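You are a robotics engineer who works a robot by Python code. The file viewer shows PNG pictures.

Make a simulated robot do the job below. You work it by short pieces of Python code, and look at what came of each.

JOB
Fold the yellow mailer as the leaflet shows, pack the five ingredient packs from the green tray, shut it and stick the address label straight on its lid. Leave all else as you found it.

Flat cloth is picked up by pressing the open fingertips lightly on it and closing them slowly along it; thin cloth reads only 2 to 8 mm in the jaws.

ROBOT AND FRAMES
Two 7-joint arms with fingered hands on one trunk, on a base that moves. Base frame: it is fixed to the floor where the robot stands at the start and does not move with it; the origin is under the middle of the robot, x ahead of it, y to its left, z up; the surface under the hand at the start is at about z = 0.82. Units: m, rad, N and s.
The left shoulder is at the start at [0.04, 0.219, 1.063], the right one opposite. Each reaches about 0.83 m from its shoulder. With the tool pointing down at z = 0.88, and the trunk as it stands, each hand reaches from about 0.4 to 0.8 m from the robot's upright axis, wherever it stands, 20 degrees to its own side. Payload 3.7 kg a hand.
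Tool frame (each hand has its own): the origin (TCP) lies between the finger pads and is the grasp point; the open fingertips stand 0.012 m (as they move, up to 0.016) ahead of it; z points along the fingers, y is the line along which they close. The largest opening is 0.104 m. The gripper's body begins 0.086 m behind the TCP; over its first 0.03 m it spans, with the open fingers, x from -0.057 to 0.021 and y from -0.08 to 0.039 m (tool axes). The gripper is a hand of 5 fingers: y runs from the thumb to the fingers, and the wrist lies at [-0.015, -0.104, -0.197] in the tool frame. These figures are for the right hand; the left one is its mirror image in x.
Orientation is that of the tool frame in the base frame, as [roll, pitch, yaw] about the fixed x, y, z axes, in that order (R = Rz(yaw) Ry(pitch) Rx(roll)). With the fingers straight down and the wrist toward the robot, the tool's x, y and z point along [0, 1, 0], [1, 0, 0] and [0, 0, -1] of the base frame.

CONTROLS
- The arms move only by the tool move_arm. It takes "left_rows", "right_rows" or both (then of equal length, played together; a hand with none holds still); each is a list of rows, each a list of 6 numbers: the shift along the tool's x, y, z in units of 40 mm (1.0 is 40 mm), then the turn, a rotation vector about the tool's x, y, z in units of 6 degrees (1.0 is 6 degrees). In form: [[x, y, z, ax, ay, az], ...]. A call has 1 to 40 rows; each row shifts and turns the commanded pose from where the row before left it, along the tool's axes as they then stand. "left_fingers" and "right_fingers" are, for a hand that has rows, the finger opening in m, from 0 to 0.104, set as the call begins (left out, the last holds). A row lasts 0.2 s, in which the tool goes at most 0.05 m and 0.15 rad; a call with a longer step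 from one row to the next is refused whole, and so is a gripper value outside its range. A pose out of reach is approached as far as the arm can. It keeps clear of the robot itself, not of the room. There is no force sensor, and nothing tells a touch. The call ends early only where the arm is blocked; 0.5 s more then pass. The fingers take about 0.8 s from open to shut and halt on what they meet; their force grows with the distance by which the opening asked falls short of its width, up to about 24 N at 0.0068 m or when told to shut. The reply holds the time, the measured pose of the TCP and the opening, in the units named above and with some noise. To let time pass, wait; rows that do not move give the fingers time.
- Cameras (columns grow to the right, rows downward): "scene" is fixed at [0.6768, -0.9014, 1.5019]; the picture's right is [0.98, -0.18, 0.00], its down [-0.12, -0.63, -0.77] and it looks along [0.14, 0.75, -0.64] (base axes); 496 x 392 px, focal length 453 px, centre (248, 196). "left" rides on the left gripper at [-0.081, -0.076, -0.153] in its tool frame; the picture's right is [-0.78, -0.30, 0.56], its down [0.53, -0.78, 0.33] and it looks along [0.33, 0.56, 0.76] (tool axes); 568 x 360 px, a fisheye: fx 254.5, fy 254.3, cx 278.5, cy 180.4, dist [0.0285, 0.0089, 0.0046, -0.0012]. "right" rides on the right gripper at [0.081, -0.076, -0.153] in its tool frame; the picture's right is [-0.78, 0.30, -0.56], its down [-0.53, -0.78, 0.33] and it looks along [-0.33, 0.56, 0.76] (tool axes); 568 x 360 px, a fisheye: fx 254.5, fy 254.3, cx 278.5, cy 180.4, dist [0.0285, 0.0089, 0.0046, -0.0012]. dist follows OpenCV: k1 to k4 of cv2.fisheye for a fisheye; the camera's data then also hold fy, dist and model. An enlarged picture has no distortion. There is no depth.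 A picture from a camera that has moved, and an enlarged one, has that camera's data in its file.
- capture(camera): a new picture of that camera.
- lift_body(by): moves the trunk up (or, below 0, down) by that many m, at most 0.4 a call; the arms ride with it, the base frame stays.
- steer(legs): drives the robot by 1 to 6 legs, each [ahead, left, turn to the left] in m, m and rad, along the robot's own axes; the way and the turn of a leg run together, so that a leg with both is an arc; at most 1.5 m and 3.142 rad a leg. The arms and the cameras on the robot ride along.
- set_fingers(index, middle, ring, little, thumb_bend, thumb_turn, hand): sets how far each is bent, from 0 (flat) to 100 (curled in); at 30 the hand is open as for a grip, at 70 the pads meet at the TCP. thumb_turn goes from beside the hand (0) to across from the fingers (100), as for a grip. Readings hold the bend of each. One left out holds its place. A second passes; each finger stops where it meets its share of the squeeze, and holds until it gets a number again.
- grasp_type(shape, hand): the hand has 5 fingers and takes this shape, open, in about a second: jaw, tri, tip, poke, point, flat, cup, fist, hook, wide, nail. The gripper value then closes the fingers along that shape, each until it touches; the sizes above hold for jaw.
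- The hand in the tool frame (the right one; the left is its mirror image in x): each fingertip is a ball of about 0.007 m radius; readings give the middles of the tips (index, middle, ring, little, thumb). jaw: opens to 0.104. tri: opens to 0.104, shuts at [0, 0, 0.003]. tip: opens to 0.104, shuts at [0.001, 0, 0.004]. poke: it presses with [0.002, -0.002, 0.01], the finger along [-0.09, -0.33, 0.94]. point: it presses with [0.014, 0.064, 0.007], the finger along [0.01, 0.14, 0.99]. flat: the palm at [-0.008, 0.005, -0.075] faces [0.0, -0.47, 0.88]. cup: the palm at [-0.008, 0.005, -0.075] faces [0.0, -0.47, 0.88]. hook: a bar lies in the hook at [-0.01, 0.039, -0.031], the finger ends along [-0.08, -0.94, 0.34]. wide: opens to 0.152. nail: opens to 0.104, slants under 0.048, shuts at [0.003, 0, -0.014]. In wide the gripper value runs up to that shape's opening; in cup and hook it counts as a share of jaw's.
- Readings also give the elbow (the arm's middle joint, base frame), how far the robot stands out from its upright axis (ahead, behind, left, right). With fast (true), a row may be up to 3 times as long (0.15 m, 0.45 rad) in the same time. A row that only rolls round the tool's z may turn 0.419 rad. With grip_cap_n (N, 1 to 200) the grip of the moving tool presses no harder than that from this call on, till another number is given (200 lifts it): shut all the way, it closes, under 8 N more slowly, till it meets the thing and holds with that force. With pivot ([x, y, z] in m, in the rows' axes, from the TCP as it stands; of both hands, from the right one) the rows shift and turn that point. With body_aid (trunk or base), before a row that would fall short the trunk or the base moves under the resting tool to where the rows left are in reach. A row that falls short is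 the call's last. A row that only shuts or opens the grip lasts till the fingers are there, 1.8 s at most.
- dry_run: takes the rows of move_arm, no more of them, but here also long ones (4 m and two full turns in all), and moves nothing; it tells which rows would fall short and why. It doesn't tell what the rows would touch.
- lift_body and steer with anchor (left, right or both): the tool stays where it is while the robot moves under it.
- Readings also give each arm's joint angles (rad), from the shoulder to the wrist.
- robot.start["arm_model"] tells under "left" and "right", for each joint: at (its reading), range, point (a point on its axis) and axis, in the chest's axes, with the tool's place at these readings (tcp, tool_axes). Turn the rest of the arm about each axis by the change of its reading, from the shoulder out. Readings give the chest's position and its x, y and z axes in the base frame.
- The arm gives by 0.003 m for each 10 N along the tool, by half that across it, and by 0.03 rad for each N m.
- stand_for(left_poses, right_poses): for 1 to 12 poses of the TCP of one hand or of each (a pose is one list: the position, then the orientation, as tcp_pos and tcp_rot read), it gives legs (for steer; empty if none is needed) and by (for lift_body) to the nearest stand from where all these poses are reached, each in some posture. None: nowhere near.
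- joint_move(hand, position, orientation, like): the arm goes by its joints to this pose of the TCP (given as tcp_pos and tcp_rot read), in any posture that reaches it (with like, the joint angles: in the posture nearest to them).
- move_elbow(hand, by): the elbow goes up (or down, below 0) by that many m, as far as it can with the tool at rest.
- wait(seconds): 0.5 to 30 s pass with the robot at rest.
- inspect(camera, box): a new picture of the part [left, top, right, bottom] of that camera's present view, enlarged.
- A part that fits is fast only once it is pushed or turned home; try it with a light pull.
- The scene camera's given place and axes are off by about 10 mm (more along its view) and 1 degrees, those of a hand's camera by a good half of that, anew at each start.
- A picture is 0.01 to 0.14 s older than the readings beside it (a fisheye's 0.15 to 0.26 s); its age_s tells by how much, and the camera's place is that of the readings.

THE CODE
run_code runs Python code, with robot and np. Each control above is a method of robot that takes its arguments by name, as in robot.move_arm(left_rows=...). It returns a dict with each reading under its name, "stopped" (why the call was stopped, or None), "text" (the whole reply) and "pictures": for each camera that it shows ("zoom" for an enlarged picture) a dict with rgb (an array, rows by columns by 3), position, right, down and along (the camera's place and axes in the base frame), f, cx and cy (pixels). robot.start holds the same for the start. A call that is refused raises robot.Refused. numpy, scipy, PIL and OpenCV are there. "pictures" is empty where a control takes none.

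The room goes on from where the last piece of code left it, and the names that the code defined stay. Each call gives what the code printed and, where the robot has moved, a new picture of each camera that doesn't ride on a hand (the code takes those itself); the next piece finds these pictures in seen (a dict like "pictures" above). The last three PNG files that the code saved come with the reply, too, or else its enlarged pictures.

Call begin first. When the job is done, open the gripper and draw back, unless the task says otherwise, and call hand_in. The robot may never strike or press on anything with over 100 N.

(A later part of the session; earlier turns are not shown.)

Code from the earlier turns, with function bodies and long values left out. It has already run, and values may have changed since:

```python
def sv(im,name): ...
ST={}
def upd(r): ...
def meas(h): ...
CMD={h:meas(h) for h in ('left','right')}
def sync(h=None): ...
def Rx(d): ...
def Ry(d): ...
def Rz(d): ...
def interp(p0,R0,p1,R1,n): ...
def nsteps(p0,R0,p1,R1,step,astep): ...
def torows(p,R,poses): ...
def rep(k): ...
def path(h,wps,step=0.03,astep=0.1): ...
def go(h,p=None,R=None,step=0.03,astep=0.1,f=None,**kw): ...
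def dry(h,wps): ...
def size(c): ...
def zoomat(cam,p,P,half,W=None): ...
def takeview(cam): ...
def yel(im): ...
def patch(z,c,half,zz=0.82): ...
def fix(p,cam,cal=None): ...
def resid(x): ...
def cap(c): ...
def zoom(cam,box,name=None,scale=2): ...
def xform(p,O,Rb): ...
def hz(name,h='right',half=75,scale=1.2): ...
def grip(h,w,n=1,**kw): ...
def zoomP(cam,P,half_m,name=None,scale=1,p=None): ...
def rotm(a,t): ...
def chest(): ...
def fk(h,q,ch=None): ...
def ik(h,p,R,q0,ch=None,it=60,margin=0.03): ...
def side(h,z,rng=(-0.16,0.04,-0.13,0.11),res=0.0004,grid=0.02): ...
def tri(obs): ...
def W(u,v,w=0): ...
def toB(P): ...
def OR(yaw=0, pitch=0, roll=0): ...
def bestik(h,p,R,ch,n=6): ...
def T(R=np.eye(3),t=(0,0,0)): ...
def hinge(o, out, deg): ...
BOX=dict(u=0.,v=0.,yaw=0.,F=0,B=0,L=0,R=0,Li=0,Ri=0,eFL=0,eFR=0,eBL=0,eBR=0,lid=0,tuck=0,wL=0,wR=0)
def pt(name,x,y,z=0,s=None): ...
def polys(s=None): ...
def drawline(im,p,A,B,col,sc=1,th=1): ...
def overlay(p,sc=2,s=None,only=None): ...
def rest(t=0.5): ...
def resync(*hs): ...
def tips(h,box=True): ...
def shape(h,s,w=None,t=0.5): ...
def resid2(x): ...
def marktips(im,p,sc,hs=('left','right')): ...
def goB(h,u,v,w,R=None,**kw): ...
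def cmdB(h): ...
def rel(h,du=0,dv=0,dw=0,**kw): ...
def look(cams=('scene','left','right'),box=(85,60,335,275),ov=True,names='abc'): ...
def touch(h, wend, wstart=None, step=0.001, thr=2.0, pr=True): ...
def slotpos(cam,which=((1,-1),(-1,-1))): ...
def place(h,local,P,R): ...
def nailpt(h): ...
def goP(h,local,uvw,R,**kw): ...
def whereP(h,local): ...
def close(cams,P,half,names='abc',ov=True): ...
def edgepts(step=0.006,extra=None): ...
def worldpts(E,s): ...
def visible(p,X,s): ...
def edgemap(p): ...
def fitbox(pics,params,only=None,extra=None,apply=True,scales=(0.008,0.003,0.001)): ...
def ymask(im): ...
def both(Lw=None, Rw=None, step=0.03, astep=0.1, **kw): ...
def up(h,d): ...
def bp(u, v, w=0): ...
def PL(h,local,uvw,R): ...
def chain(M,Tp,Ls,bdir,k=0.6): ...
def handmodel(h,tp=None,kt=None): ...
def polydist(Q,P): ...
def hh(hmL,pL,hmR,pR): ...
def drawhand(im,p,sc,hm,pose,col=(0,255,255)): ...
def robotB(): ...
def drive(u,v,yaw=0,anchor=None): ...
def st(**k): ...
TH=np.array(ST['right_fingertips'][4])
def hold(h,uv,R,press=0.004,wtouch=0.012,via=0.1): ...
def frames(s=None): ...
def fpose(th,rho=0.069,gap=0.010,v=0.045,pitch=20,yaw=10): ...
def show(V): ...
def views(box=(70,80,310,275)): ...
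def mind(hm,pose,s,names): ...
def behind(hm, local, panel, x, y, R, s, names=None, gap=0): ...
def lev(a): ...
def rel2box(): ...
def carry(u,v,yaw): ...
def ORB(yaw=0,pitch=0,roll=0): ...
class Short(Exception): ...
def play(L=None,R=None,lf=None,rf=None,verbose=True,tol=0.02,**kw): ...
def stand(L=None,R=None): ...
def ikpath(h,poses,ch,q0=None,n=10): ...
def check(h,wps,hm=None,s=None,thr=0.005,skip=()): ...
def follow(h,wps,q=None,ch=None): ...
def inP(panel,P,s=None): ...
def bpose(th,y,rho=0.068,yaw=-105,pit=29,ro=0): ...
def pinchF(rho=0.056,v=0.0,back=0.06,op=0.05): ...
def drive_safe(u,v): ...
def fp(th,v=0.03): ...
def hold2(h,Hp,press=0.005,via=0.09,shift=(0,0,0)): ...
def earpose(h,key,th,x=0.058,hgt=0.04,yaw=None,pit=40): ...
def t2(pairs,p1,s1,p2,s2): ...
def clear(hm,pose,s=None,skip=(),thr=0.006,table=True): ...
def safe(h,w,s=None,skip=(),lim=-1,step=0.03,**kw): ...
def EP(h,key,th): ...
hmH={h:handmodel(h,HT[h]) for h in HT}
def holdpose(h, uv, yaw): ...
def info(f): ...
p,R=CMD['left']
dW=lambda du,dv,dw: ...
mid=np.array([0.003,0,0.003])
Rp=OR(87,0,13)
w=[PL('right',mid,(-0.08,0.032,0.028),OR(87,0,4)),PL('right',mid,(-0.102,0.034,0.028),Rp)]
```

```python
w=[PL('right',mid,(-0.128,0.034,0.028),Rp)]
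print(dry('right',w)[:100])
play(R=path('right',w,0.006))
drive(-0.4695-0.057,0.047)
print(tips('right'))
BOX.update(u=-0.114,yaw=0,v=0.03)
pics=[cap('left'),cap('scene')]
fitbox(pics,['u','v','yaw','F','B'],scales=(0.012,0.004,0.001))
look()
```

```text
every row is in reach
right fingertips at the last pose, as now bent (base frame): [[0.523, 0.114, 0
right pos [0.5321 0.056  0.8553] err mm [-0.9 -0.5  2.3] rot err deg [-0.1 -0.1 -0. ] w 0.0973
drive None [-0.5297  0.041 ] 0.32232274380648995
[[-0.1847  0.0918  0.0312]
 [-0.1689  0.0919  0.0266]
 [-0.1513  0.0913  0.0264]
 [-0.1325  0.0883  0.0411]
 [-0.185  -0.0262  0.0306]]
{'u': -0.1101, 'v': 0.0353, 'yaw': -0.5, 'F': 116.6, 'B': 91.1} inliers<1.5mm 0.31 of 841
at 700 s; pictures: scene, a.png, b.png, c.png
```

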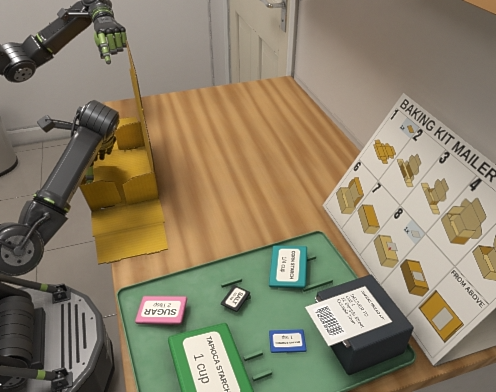

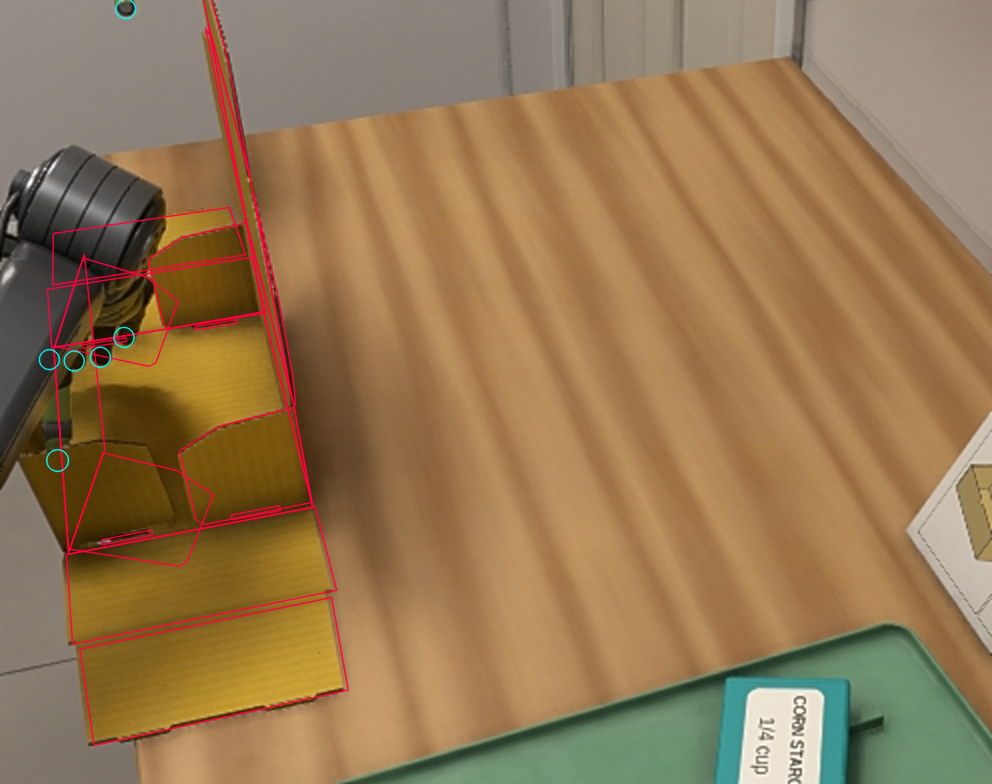

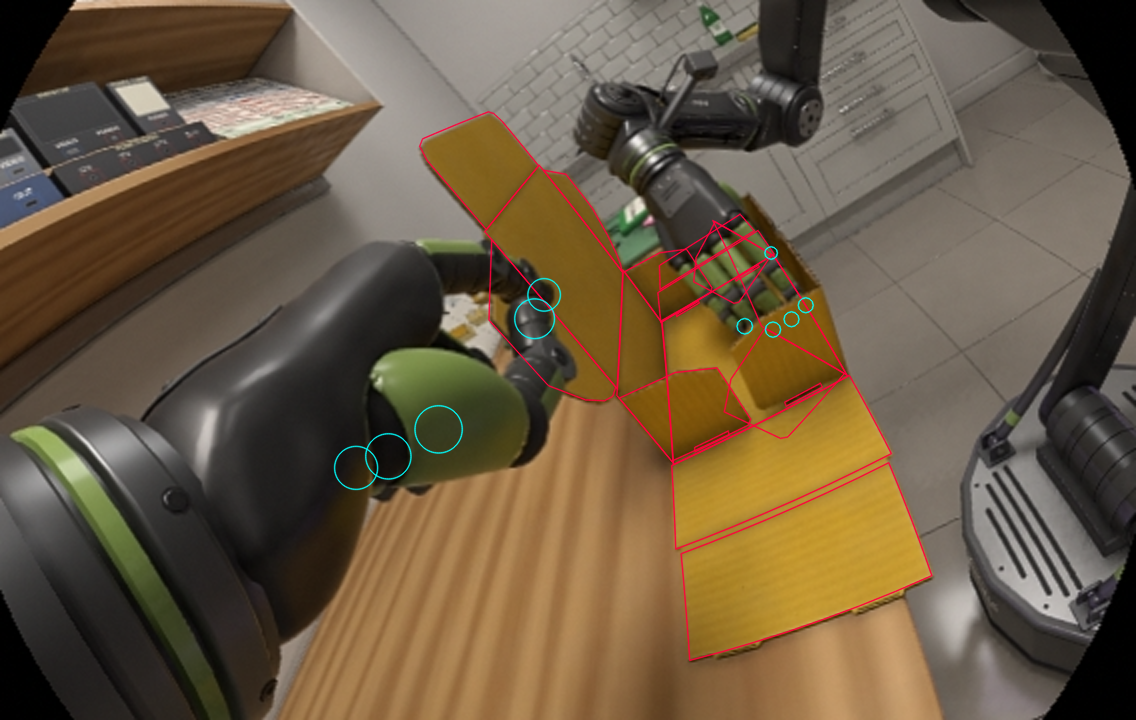

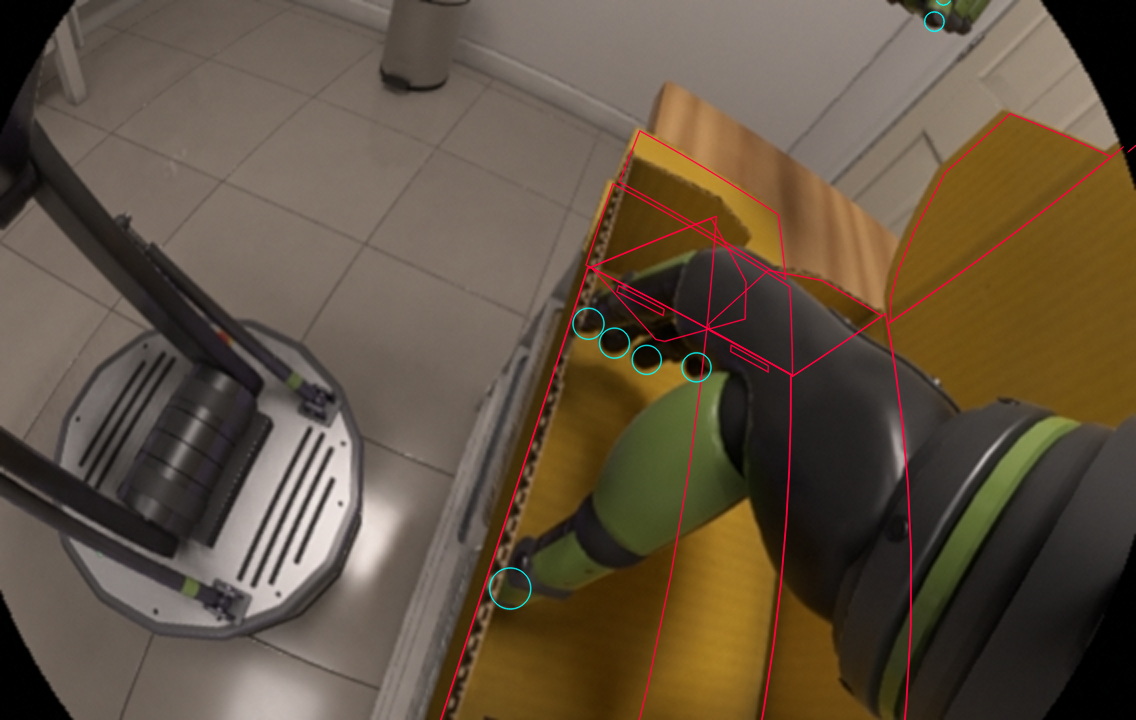

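```python
BOX['F']=84
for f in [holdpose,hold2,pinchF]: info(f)
w=[PL('right',mid,(-0.165,0.034,0.030),OR(87,0,8)),PL('right',mid,(-0.122,0.0,0.032),OR(84,0,0))]
safe('right',w,step=0.015,skip=('F',))
upd(robot.set_fingers(index=24,middle=20,ring=22,hand='right')); rest(1.0)
pics=[cap('left'),cap('right'),cap('scene')]
fitbox(pics,['u','v','yaw','B'],scales=(0.004,0.001))
fitbox(pics,['F'],only=['F','eFL','eFR'],scales=(0.003,0.001))
Hp=holdpose('right',(-0.005,-0.033),84); print(toB(Hp[0]), cmdB('right'))
print(tips('right'))
look()
```

```text
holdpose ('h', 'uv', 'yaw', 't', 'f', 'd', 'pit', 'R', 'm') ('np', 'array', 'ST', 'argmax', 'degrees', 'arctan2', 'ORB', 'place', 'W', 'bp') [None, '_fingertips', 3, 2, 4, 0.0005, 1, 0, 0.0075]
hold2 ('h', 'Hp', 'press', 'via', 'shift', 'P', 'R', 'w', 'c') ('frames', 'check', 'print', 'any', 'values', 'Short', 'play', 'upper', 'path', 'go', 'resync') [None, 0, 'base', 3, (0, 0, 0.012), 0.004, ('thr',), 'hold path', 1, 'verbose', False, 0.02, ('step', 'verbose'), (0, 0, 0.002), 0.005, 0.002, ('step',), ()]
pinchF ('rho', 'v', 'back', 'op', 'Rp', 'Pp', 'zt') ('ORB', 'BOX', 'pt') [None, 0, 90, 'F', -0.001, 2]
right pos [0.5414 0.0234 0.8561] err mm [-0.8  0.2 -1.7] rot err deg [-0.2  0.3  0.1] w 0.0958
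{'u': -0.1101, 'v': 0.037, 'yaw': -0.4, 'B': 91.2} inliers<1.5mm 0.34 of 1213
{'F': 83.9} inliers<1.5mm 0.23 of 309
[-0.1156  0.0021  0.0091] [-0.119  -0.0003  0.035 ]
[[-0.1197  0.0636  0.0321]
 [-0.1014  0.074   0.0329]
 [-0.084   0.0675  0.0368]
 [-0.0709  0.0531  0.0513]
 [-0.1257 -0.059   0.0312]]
at 706 s; pictures: scene, a.png, b.png, c.png
```

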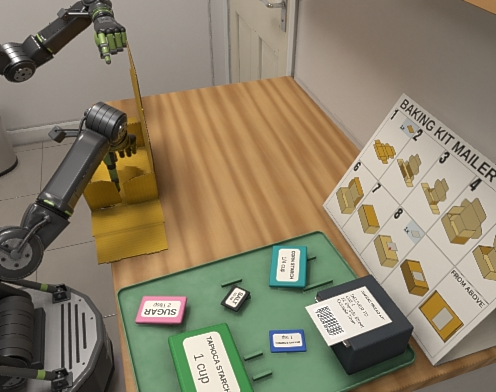

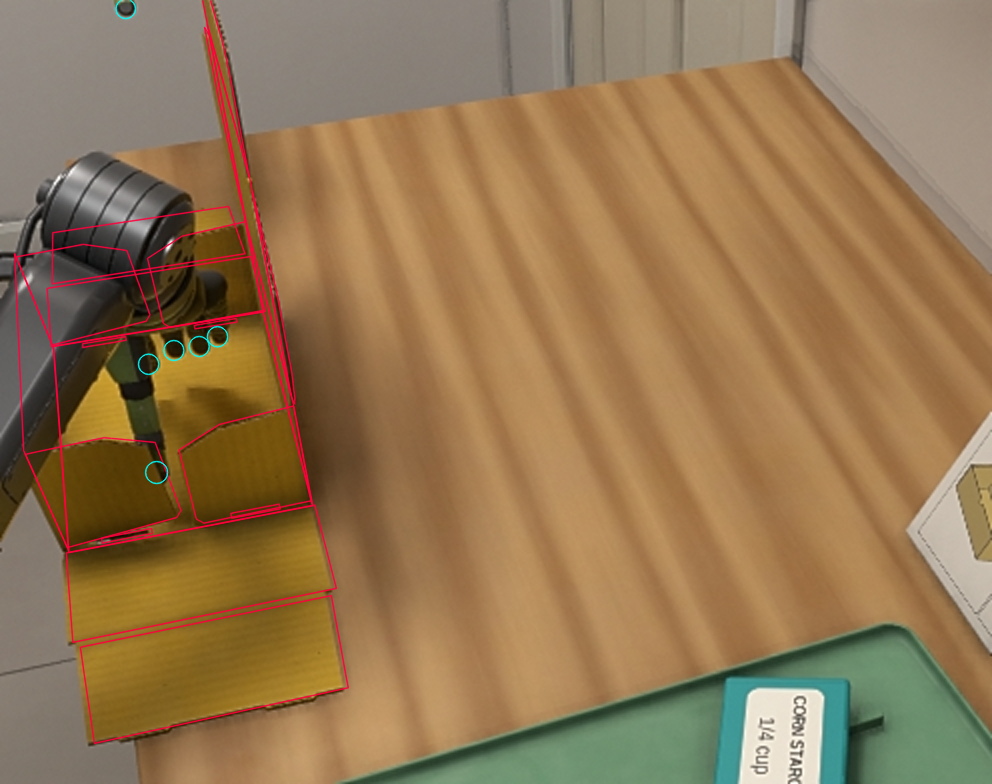

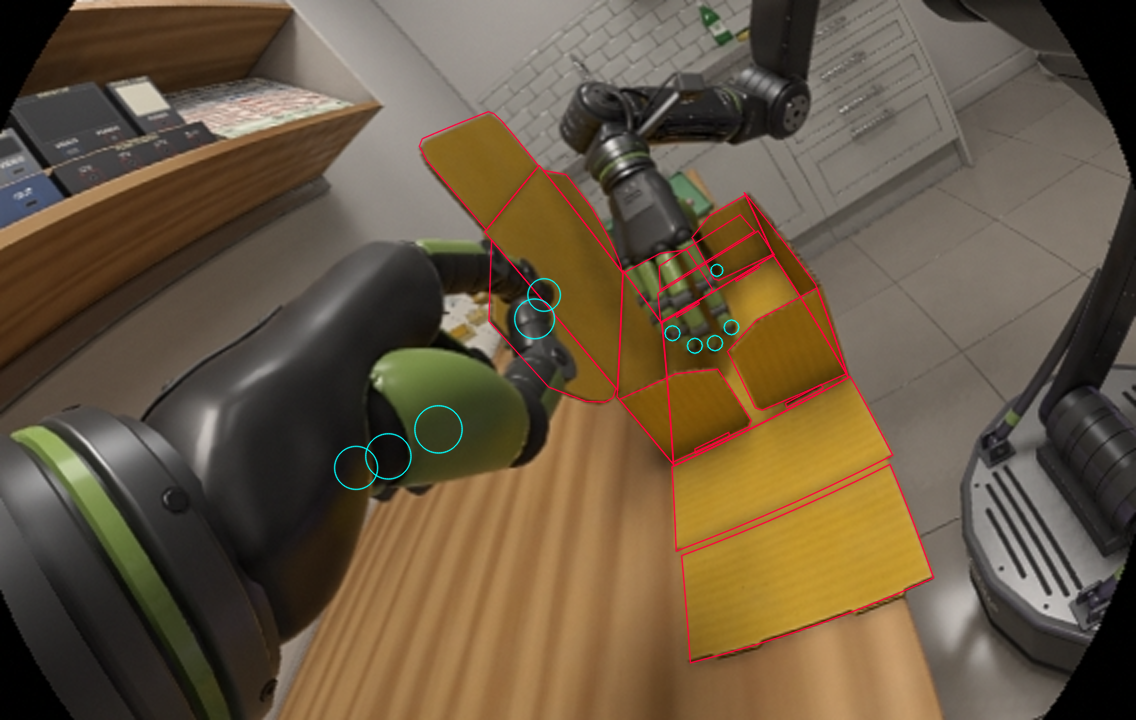

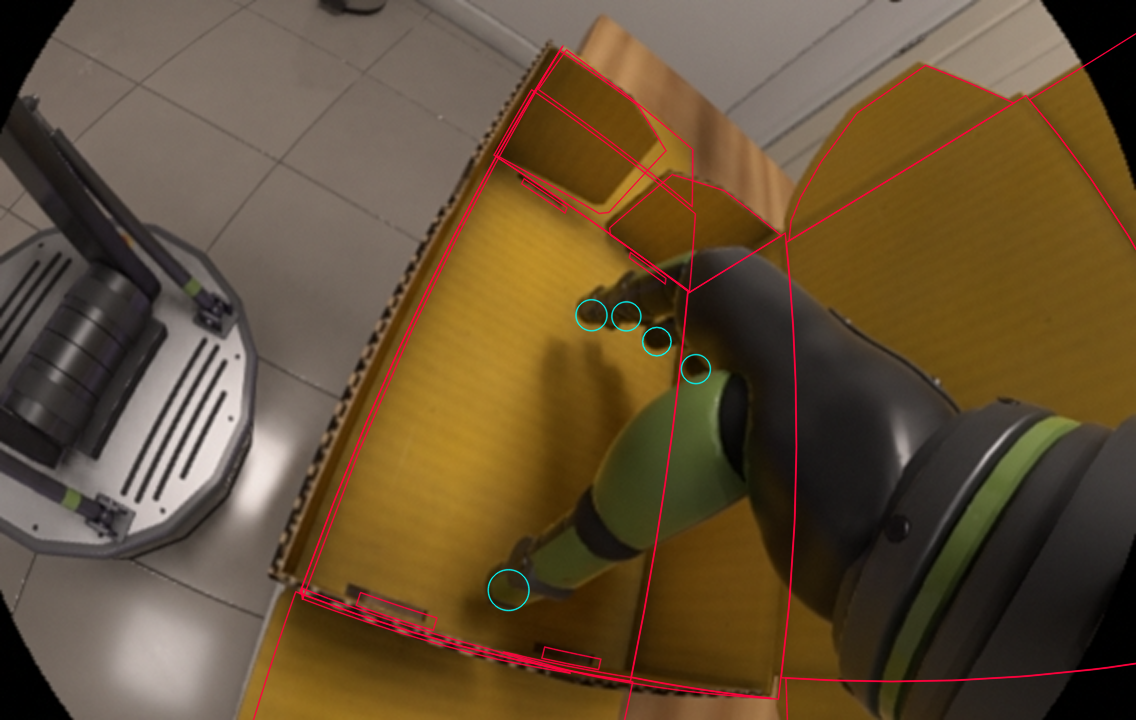

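```python
BOX['F']=80
pics=[cap('left'),cap('right'),cap('scene')]
fitbox(pics,['F'],only=['F','eFL','eFR'],scales=(0.002,0.001))
Hp=holdpose('right',(-0.003,-0.033),84)
hold2('right',Hp,press=0.011,via=0.025)
rep('right'); print(tips('right'))
rel('left',dv=0.05,du=-0.02)
shape('left','nail',0.046,0.5)
upd(robot.set_fingers(index=100,hand='left')); rest(1.5)
print(np.array(ST['left_fingertips']))
hmH=handmodel('left'); print(hmH.keys())
look()
```

```text
{'F': 83.7} inliers<1.5mm 0.21 of 309
right pos [0.5474 0.0277 0.8291] err mm [0.1 1.5 8.2] rot err deg [ 0.7 -0.6  0. ] w 0.1123
right pos [0.5474 0.0277 0.8291] err mm [0.1 1.5 8.2] rot err deg [ 0.7 -0.6  0. ] w 0.1123
[[-0.1125  0.0701  0.0057]
 [-0.0937  0.0784  0.0065]
 [-0.0773  0.0708  0.0104]
 [-0.0645  0.0563  0.0252]
 [-0.1195 -0.057   0.0048]]
left pos [0.5211 0.3853 0.9966] err mm [-1.2  0.4  2.5] rot err deg [-0.1 -0.1 -0.1] w 0.0959
[[-0.0052 -0.0066 -0.0571]
 [ 0.0096 -0.0038 -0.0467]
 [ 0.0249 -0.0072 -0.0565]
 [ 0.0372 -0.0077 -0.0616]
 [-0.0008 -0.0314 -0.0154]]
Traceback (most recent call last):
  File "code91", line 11, in <module>
    hmH=handmodel('left'); print(hmH.keys())
                                 ^^^^^^^^
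AttributeError: 'tuple' object has no attribute 'keys'
at 718 s; pictures: scene
```

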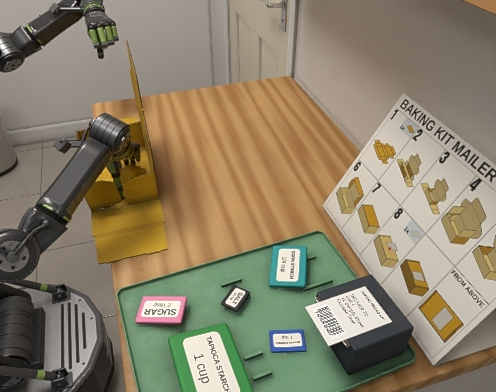

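```python
hmHL=handmodel('left'); THL=np.array(ST['left_fingertips'])[4].copy()
S,N=hmHL
for nm in ['thumb1','thumb2','thumb3']:
    idx=[i for i,n in enumerate(N) if n==nm]; print(nm,np.round(S[idx[0]],4),np.round(S[idx[-1]],4))
BOX['F']=81
def hookpose(side,th,yaw,pit,roll=0,x=0.068,inset=0.009,gap=0.0,TH_=None):
    sg=1 if side=='L' else -1
    s=st(**{side:th})
    y=sg*(0.071-inset)     # toward the front edge
    P=pt(side+'i',x,y,-0.009-gap,s)
    R=ORB(-sg*yaw,pit,roll)
    return place('left' if sg>0 else 'right',THL if TH_ is None else TH_,P,R),s
for yaw in [0,45,70,90]:
  for pit in [20,30,40]:
    out=[]
    for th in [0,20,45,70,90]:
        po,s=hookpose('L',th,yaw,pit*(1-th/90*0.5))
        out.append(clear(hmHL,po,s,thr=0.003))
    print(yaw,pit,out)
po,s=hookpose('L',0,0,20); print(toB(po[0]+po[1]@THL))
```

```text
thumb1 [-0.006 -0.028 -0.097  0.017] [-0.0029 -0.0469 -0.0522  0.012 ]
thumb2 [-0.0029 -0.0469 -0.0522  0.009 ] [-0.0008 -0.0529 -0.0224  0.009 ]
thumb3 [-0.0008 -0.0529 -0.0224  0.008 ] [-0.0008 -0.0314 -0.0154  0.008 ]
0 20 [{'thumb3-Li': -1.0, 'thumb3-table': -0.1}, {'thumb3-Li': -1.0}, {'thumb3-Li': -1.2}, {'thumb3-Li': -1.2}, {'thumb3-Li': -1.0}]
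0 30 [{'thumb3-Li': -1.0, 'thumb3-table': -0.1}, {'thumb3-Li': -1.0}, {'thumb3-Li': -1.0}, {'thumb3-Li': -1.0}, {'thumb3-Li': -1.0}]
0 40 [{'thumb3-Li': -1.0, 'thumb3-table': -0.1}, {'thumb3-Li': -1.0}, {'thumb3-Li': -1.0}, {'thumb3-Li': -1.0}, {'thumb3-Li': -1.0}]
45 20 [{'thumb2-Li': -0.1, 'thumb3-Li': -1.0, 'thumb3-table': -0.1}, {'thumb2-Li': 2.0, 'thumb3-Li': -1.0}, {'thumb3-Li': -1.0}, {'thumb3-Li': -1.0}, {'thumb3-Li': -1.0}]
45 30 [{'thumb2-Li': 2.0, 'thumb3-Li': -1.0, 'thumb3-table': -0.1}, {'thumb3-Li': -1.0}, {'thumb3-Li': -1.0}, {'thumb3-Li': -1.0}, {'thumb3-Li': -1.0}]
45 40 [{'thumb3-Li': -1.0, 'thumb3-table': -0.1}, {'thumb3-Li': -1.0}, {'thumb3-Li': -1.0}, {'thumb3-Li': -1.0}, {'thumb3-Li': -1.0}]
70 20 [{'thumb2-Li': 0.3, 'thumb3-Li': -1.0, 'thumb3-table': -0.1}, {'thumb3-Li': -1.0}, {'thumb3-Li': -1.0}, {'thumb3-Li': -1.0}, {'thumb3-Li': -1.0}]
70 30 [{'thumb2-Li': 2.3, 'thumb3-Li': -1.0, 'thumb3-table': -0.1}, {'thumb3-Li': -1.0}, {'thumb3-Li': -1.0}, {'thumb3-Li': -1.0}, {'thumb3-Li': -1.0}]
70 40 [{'thumb3-Li': -1.0, 'thumb3-table': -0.1}, {'thumb3-Li': -1.0}, {'thumb3-Li': -1.0}, {'thumb3-Li': -1.0}, {'thumb3-Li': -1.0}]
90 20 [{'thumb2-Li': 1.8, 'thumb3-Li': -1.0, 'thumb2-table': -1.2, 'thumb3-table': -0.2}, {'thumb3-Li': -1.0}, {'thumb3-Li': -1.0}, {'thumb3-Li': -1.0}, {'thumb3-Li': -1.0}]
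90 30 [{'thumb3-Li': -1.0, 'thumb2-table': -1.2, 'thumb3-table': -0.2}, {'thumb3-Li': -1.0}, {'thumb3-Li': -1.0}, {'thumb3-Li': -1.0}, {'thumb3-Li': -1.0}]
90 40 [{'thumb3-Li': -1.0, 'thumb2-table': -1.2, 'thumb1-table': 2.9, 'thumb3-table': -0.2}, {'thumb3-Li': -1.0}, {'thumb3-Li': -1.0}, {'thumb3-Li': -1.0}, {'thumb3-Li': -1.0}]
[-0.1699  0.3144 -0.009 ]
at 718 s; pictures: none, as the robot has not moved
```

```python
YW=15
po,s=hookpose('L',0,YW,25,x=0.062,inset=0.007,gap=0.005)
pre=(po[0]+dW(-0.028,0,0),po[1])
w=[(pre[0]+dW(0,0,0.06),po[1]),pre]
arc=[hookpose('L',th,YW,25,x=0.062,inset=0.011)[0] for th in range(10,91,10)]
print(dry('left',w+[po]+arc)[:300])
safe('left',w)
print(tips('left')[4])
close(['left','scene'],pt('Li',0.062,0.071),0.06)
```

```text
left hand would fall short: row 8, 9, 10, 11, 12 (row 8: joint 4 at its end (1 is at the shoulder); short by 0.018 m and 0.0 rad; the last pose is in reach with the trunk moved by -0.2 m; with body_aid the robot looks for a place from which the rows are in reach)
left fingertips at the last pose, as
left pos [0.4605 0.3157 0.8095] err mm [-1.5 -0.7  1.4] rot err deg [-0.   0.1 -0. ] w 0.0352
[-0.2016  0.308  -0.0126]
at 722 s; pictures: scene, a.png, b.png
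```

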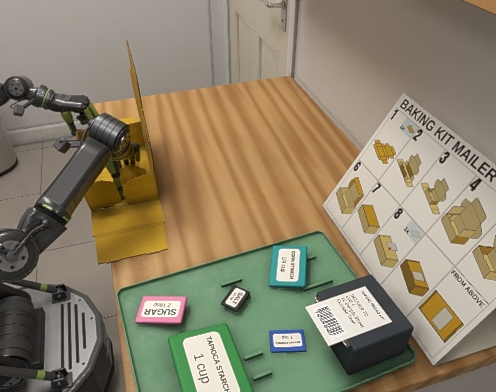

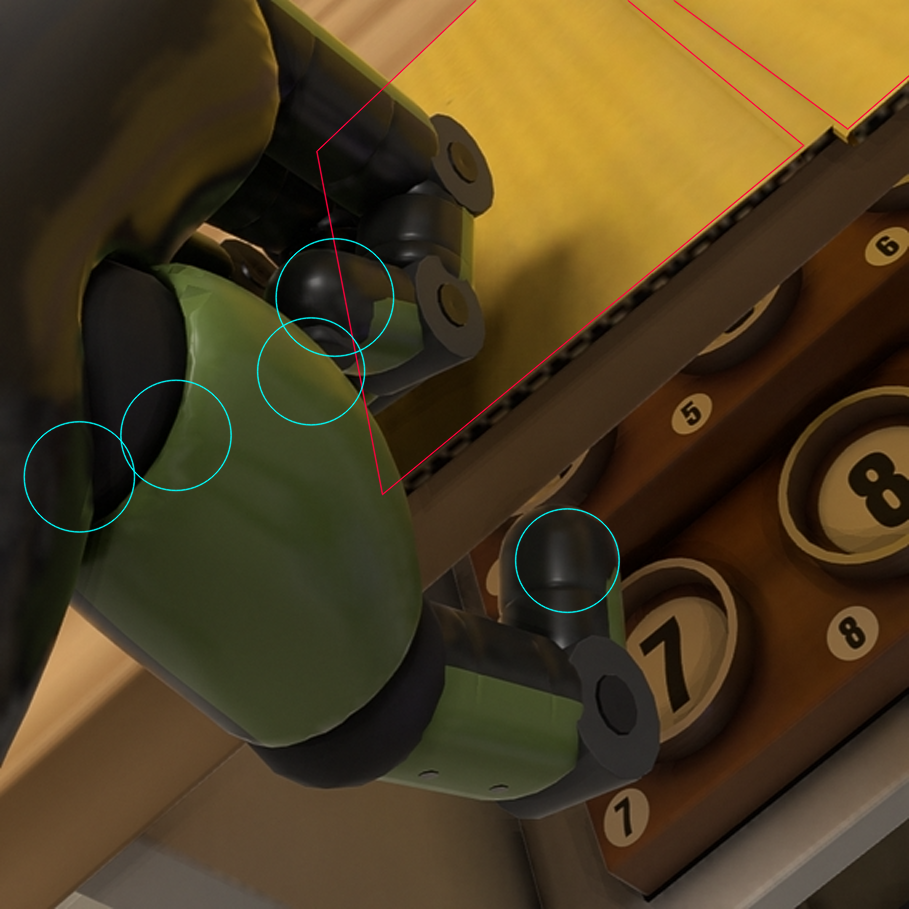

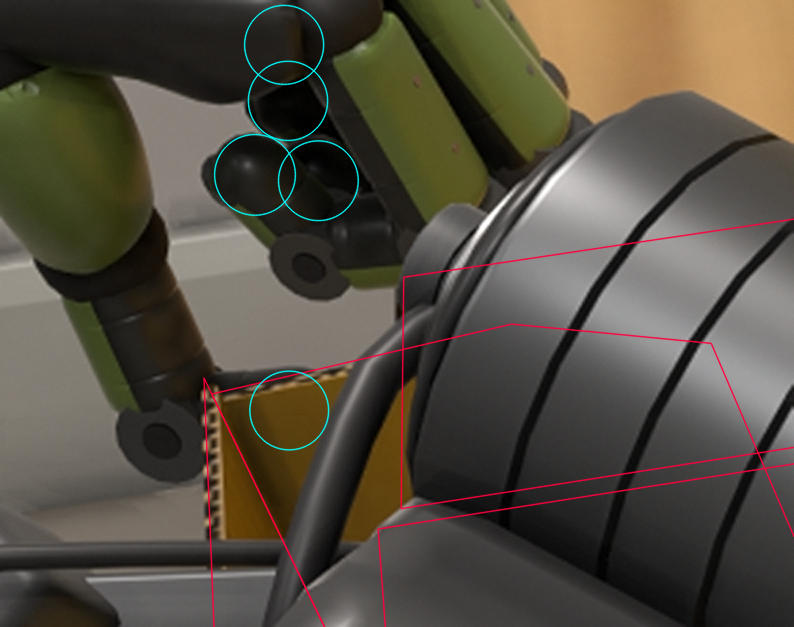

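```python
print(ST['trunk travel left (down, up)'],ST['chest position'])
def hookarc(side,hm,TH_,yend,pend,ths,y0=15,pr=True):
    out=[]
    for th in ths:
        yaw=np.interp(th,[0,10,70],[y0,y0,yend]); pit=np.interp(th,[0,30,90],[25,25,pend])
        po,s=hookpose(side,th,yaw,pit,x=0.062,inset=np.interp(th,[0,4,10,40],[0.007,0.007,0.011,0.014]),TH_=TH_)
        c=clear(hm,po,s,thr=0.003)
        if pr: print(th,c,end=' ')
        out.append(po)
    return out
for yend,pend in [(50,15),(70,15),(80,20),(80,5)]:
    arc=hookarc('L',hmHL,THL,yend,pend,[0,10,30,50,70,90])
    print('\n',yend,pend,dry('left',arc)[:200])
```

```text
[-0.409, 0.062] [0.1278, 0.0205, 1.1722]
0 {'thumb3-Li': -1.0, 'thumb3-table': 2.0} 10 {'thumb3-Li': -1.0} 30 {'thumb2-Li': 1.7, 'thumb3-Li': -1.0} 50 {'thumb2-Li': 2.5, 'thumb3-Li': -1.0} 70 {'thumb3-Li': -1.0} 90 {'middle3-Li': 2.0, 'middle2-Li': 1.2, 'thumb3-Li': -1.0} 
 50 15 every row is in reach
left fingertips at the last pose, as now bent (base frame): [[0.483, 0.171, 1.023], [0.496, 0.178, 1.013], [0.503, 0.193, 1.021], [0.51, 0.203, 1.026], [0.476, 0.183, 0.975]]
0 {'thumb3-Li': -1.0, 'thumb3-table': 2.0} 10 {'thumb3-Li': -1.0} 30 {'thumb2-Li': 0.8, 'thumb3-Li': -1.0} 50 {'thumb3-Li': -1.0} 70 {'thumb3-Li': -1.0} 90 {'thumb3-Li': -1.0} 
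 70 15 every row is in reach
left fingertips at the last pose, as now bent (base frame): [[0.478, 0.169, 1.023], [0.493, 0.171, 1.013], [0.505, 0.183, 1.021], [0.514, 0.191, 1.026], [0.476, 0.183, 0.975]]
0 {'thumb3-Li': -1.0, 'thumb3-table': 2.0} 10 {'thumb3-Li': -1.0} 30 {'thumb2-Li': 0.3, 'thumb3-Li': -1.0} 50 {'thumb3-Li': -1.0} 70 {'thumb3-Li': -1.0} 90 {'thumb3-Li': -1.0} 
 80 20 every row is in reach
left fingertips at the last pose, as now bent (base frame): [[0.474, 0.173, 1.024], [0.489, 0.172, 1.014], [0.503, 0.182, 1.022], [0.514, 0.188, 1.027], [0.476, 0.183, 0.975]]
0 {'thumb3-Li': -1.0, 'thumb3-table': 2.0} 10 {'thumb3-Li': -1.0} 30 {'thumb2-Li': 0.3, 'thumb3-Li': -1.0} 50 {'thumb3-Li': -1.0} 70 {'thumb3-Li': -1.0} 90 {'thumb3-Li': -1.0} 
 80 5 every row is in reach
left fingertips at the last pose, as now bent (base frame): [[0.478, 0.161, 1.02], [0.492, 0.163, 1.009], [0.506, 0.171, 1.018], [0.517, 0.175, 1.024], [0.476, 0.183, 0.975]]
at 722 s; pictures: scene
```

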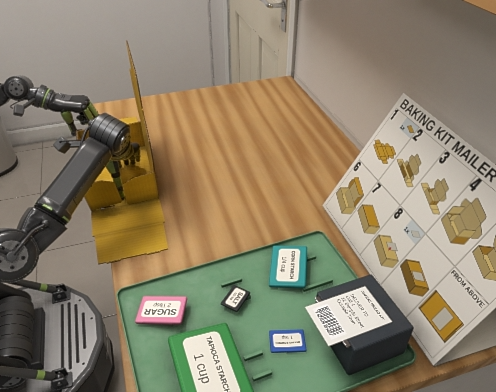

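```python
po,s=hookpose('L',0,15,25,x=0.062,inset=0.007,gap=0.005)
play(L=path('left',[po],0.008))
print(tips('left')[4])
arc=hookarc('L',hmHL,THL,60,20,[0,2,4,7,10,14,18,22,26,30],pr=False)
play(L=path('left',arc,0.008))
print(tips('left')[4]); rep('right')
BOX['L']=30
look(box=(40,50,290,270))
```

```text
left pos [0.489  0.3191 0.8079] err mm [-0.8 -0.4 -0.2] rot err deg [-0.   0.1 -0. ] w 0.0352
[-0.1729  0.3082 -0.0142]
left pos [0.4946 0.297  0.8909] err mm [-0.4  1.4  1.1] rot err deg [ 0.1 -0.3  0. ] w 0.0358
[-0.1657  0.2928  0.0674]
right pos [0.5477 0.0281 0.8293] err mm [0.4 1.9 8.4] rot err deg [ 0.7 -0.6  0. ] w 0.1121
at 727 s; pictures: scene, a.png, b.png, c.png
```

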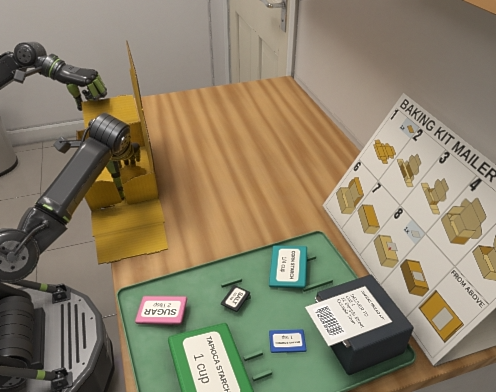

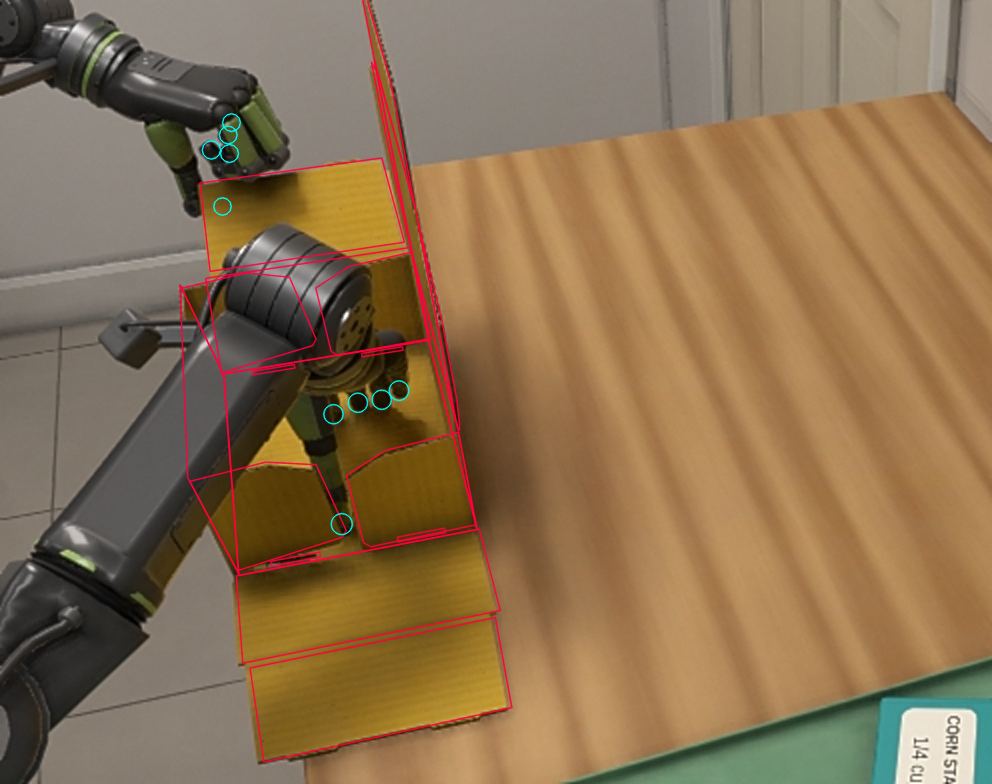

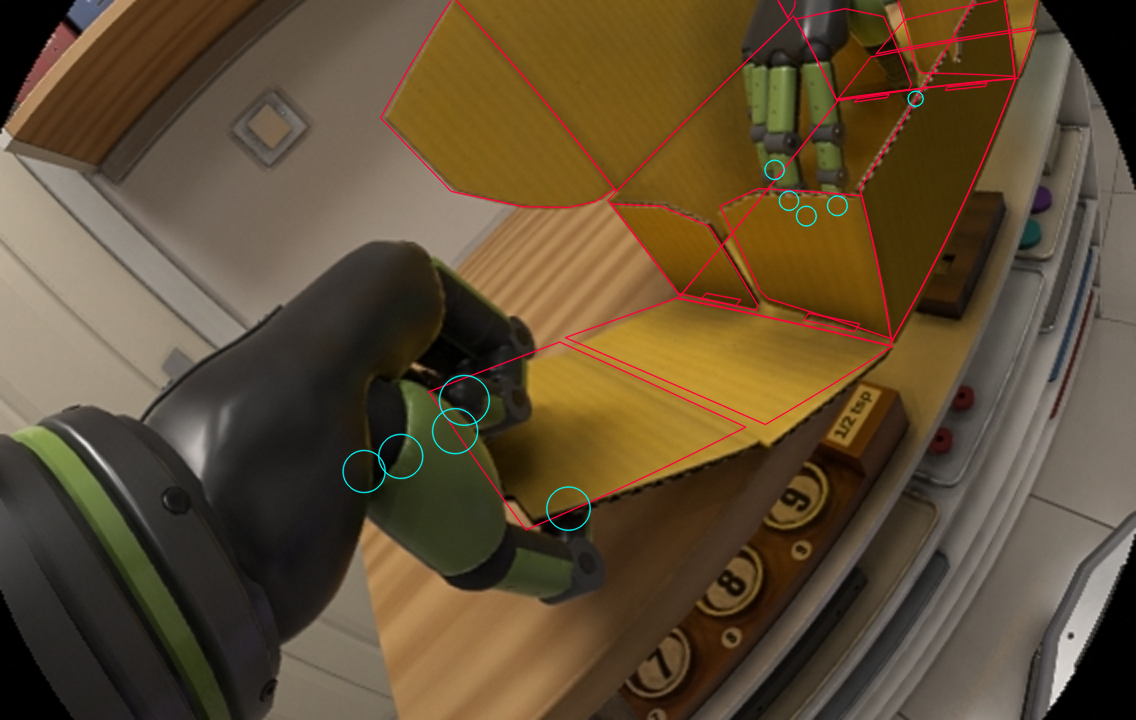

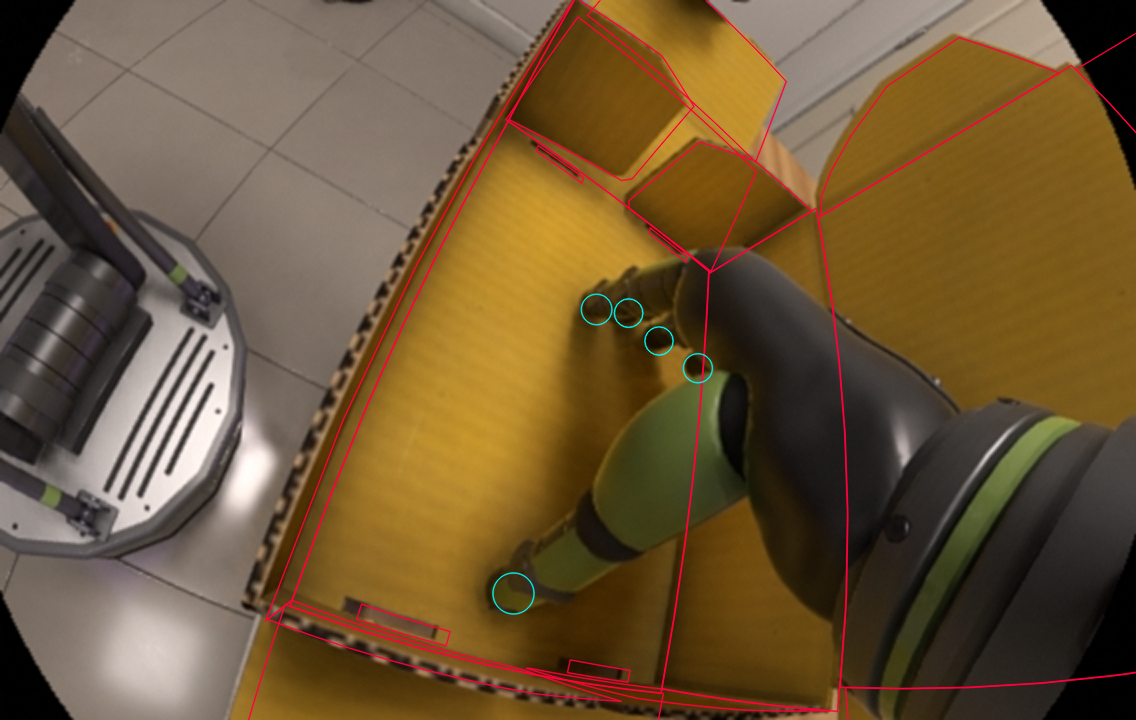

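```python
BOX.update(L=25,Li=12)
pics=[cap('left'),cap('scene')]
fitbox(pics,['L','Li'],only=['L','Li'],scales=(0.003,0.001))
print(inP('Li',W(*tips('left')[4])))
def hookarc(side,hm,TH_,yend,pend,ths,y0=15,pr=True,x=0.064):
    out=[]
    for th in ths:
        yaw=np.interp(th,[0,10,70],[y0,y0,yend]); pit=np.interp(th,[0,30,90],[25,25,pend])
        po,s=hookpose(side,th,yaw,pit,x=x,inset=np.interp(th,[0,4,10,40],[0.007,0.007,0.011,0.014]),TH_=TH_)
        c=clear(hm,po,s,thr=0.003)
        if pr: print(th,c,end=' ')
        out.append(po)
    return out
BOX['Li']=13
arc=hookarc('L',hmHL,THL,65,30,[29,34,39,44,49],pr=True,x=0.065)
play(L=path('left',arc,0.008))
BOX['L']=49
pics=[cap('left'),cap('scene')]
fitbox(pics,['L','Li'],only=['L','Li'],scales=(0.003,0.001))
print(inP('Li',W(*tips('left')[4])))
look(box=(40,30,290,250))
```

```text
{'L': 23.1, 'Li': 7.2} inliers<1.5mm 0.43 of 126
[0.0626 0.0576 0.0006]
29 {'thumb3-Li': -1.0} 34 {'thumb3-Li': -1.0} 39 {'thumb3-Li': -1.0} 44 {'thumb3-Li': -1.0} 49 {'thumb3-Li': -1.0} left pos [0.4928 0.2488 0.945 ] err mm [-1.7  0.8  1.2] rot err deg [ 0.1 -0.1 -0.2] w 0.0358
{'L': 46.8, 'Li': 17.5} inliers<1.5mm 0.37 of 126
[ 0.0653  0.0581 -0.0082]
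at 729 s; pictures: scene, a.png, b.png, c.png
```

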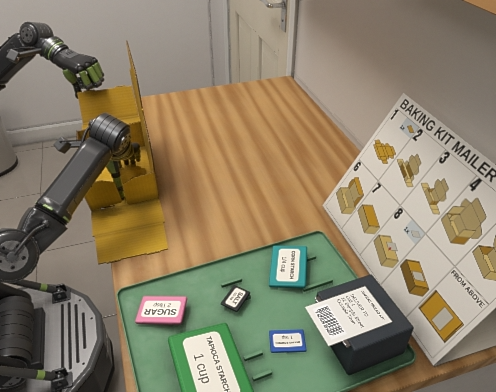

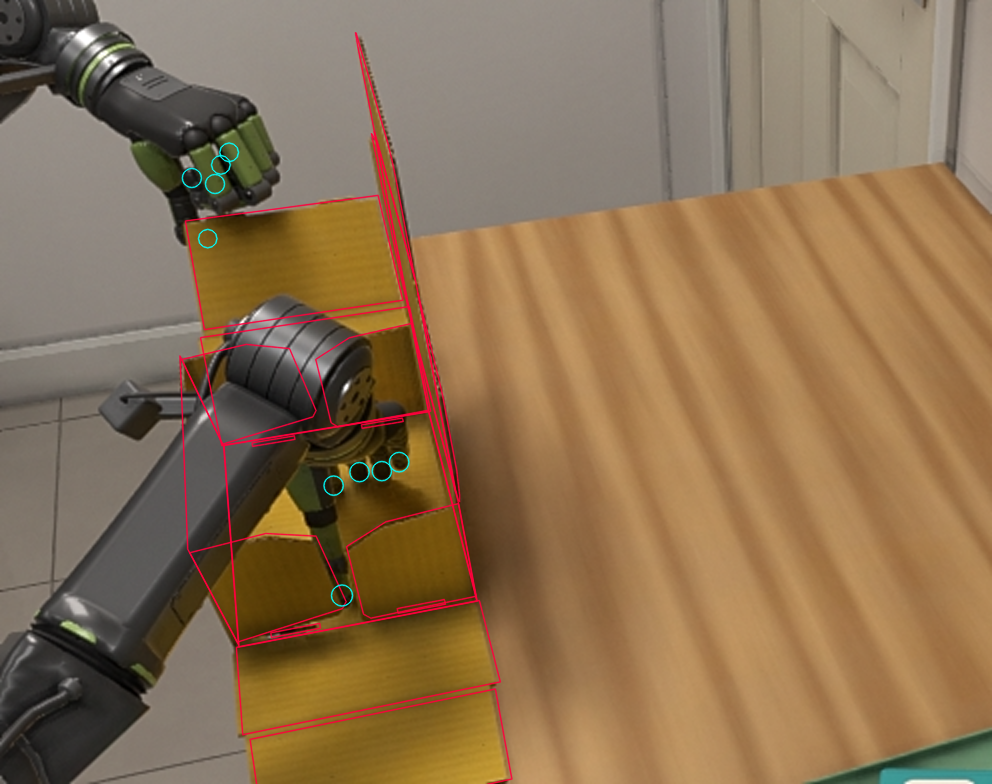

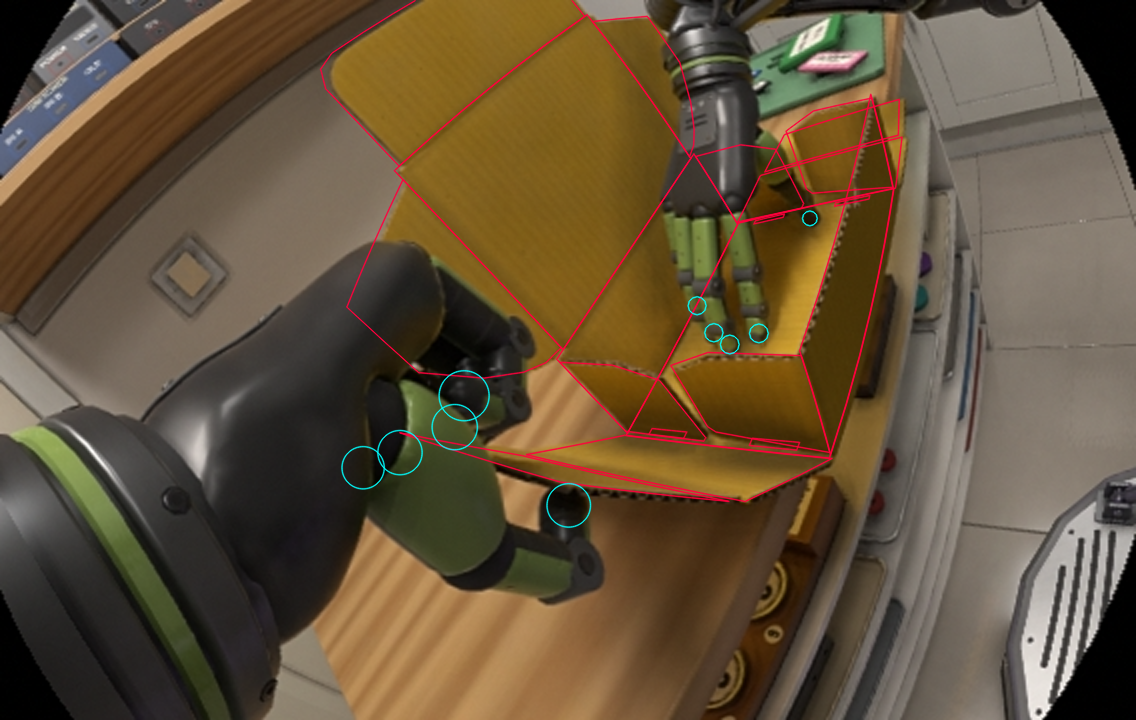

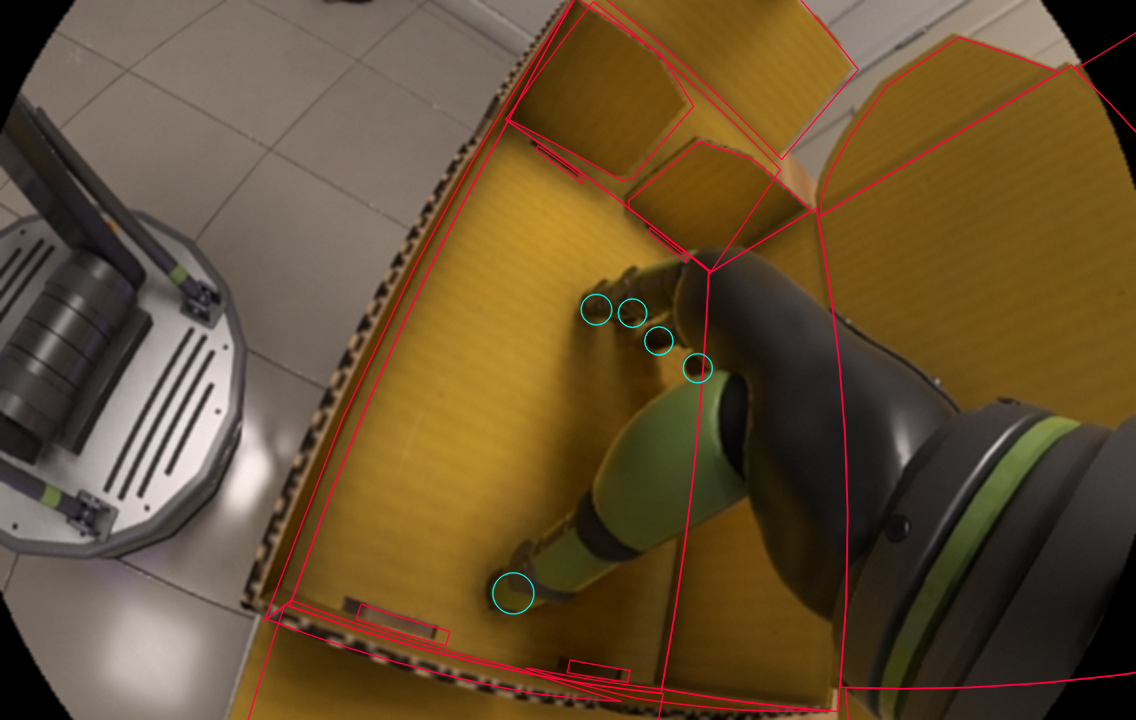

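```python
P=pt('Li',0.08,-0.0705)
print(toB(P), toB(pt('wL',0.073,-0.066)))
z=zoomP('scene',P,0.06); sv(z['rgb'],'a.png')
close(['scene'],P,0.06,names='b')
```

```text
[-0.0379  0.2514  0.1375] [-0.0352  0.2194  0.148 ]
at 729 s; pictures: a.png, b.png
```

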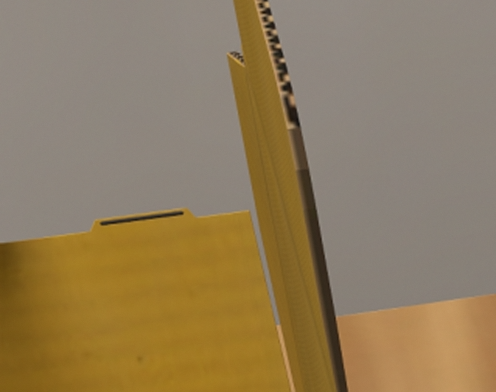

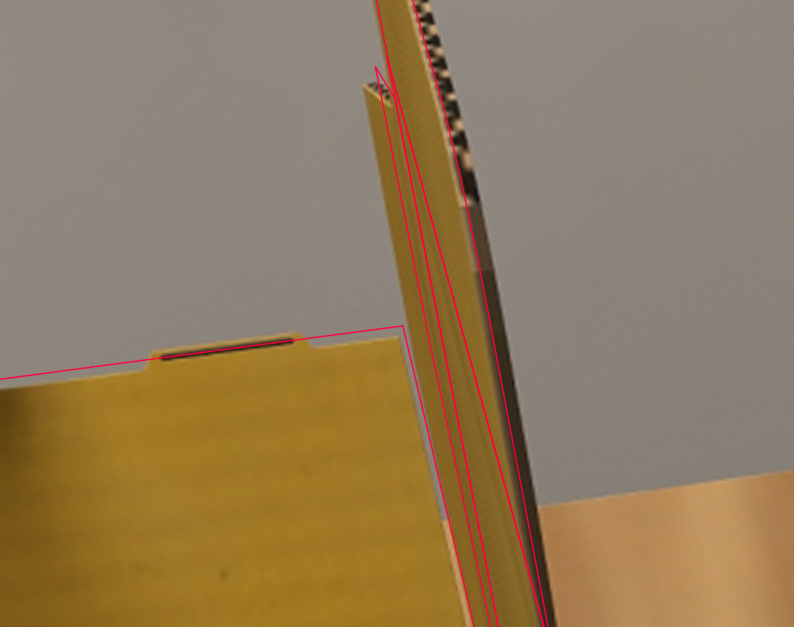

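```python
BOX['Li']=18
for th in [52,56,60,64,68]:
    arc=hookarc('L',hmHL,THL,70,32,[th],pr=False,x=0.065)
    play(L=path('left',arc,0.005))
BOX['L']=68
pics=[cap('left'),cap('scene'),cap('right')]
fitbox(pics,['L','Li'],only=['L','Li'],scales=(0.003,0.001))
print(inP('Li',W(*tips('left')[4])))
look(cams=('left','right'),names='ab')
P=pt('Li',0.05,-0.0705)
z=zoomP('scene',P,0.08); sv(z['rgb'],'c.png')
```

```text
left pos [0.4917 0.2343 0.9539] err mm [-1.5  0.5  1.6] rot err deg [0.3 0.  0.1] w 0.0355
left pos [0.4899 0.2227 0.9594] err mm [-2.6 -0.5  1.2] rot err deg [-0.1 -0.2  0.1] w 0.0355
left pos [0.4893 0.2112 0.9642] err mm [-2.4 -1.1  0.8] rot err deg [ 0.2  0.  -0.1] w 0.0355
left pos [0.4915 0.2009 0.9702] err mm [ 0.6 -0.3  2.2] rot err deg [ 0.1 -0.2  0.1] w 0.0355
left pos [0.4886 0.1883 0.9737] err mm [-1.4 -1.7  1.9] rot err deg [ 0.  -0.1  0. ] w 0.0355
{'L': 61.4, 'Li': 35.3} inliers<1.5mm 0.30 of 147
[ 0.0683  0.0587 -0.0099]
at 735 s; pictures: scene, a.png, b.png, c.png
```

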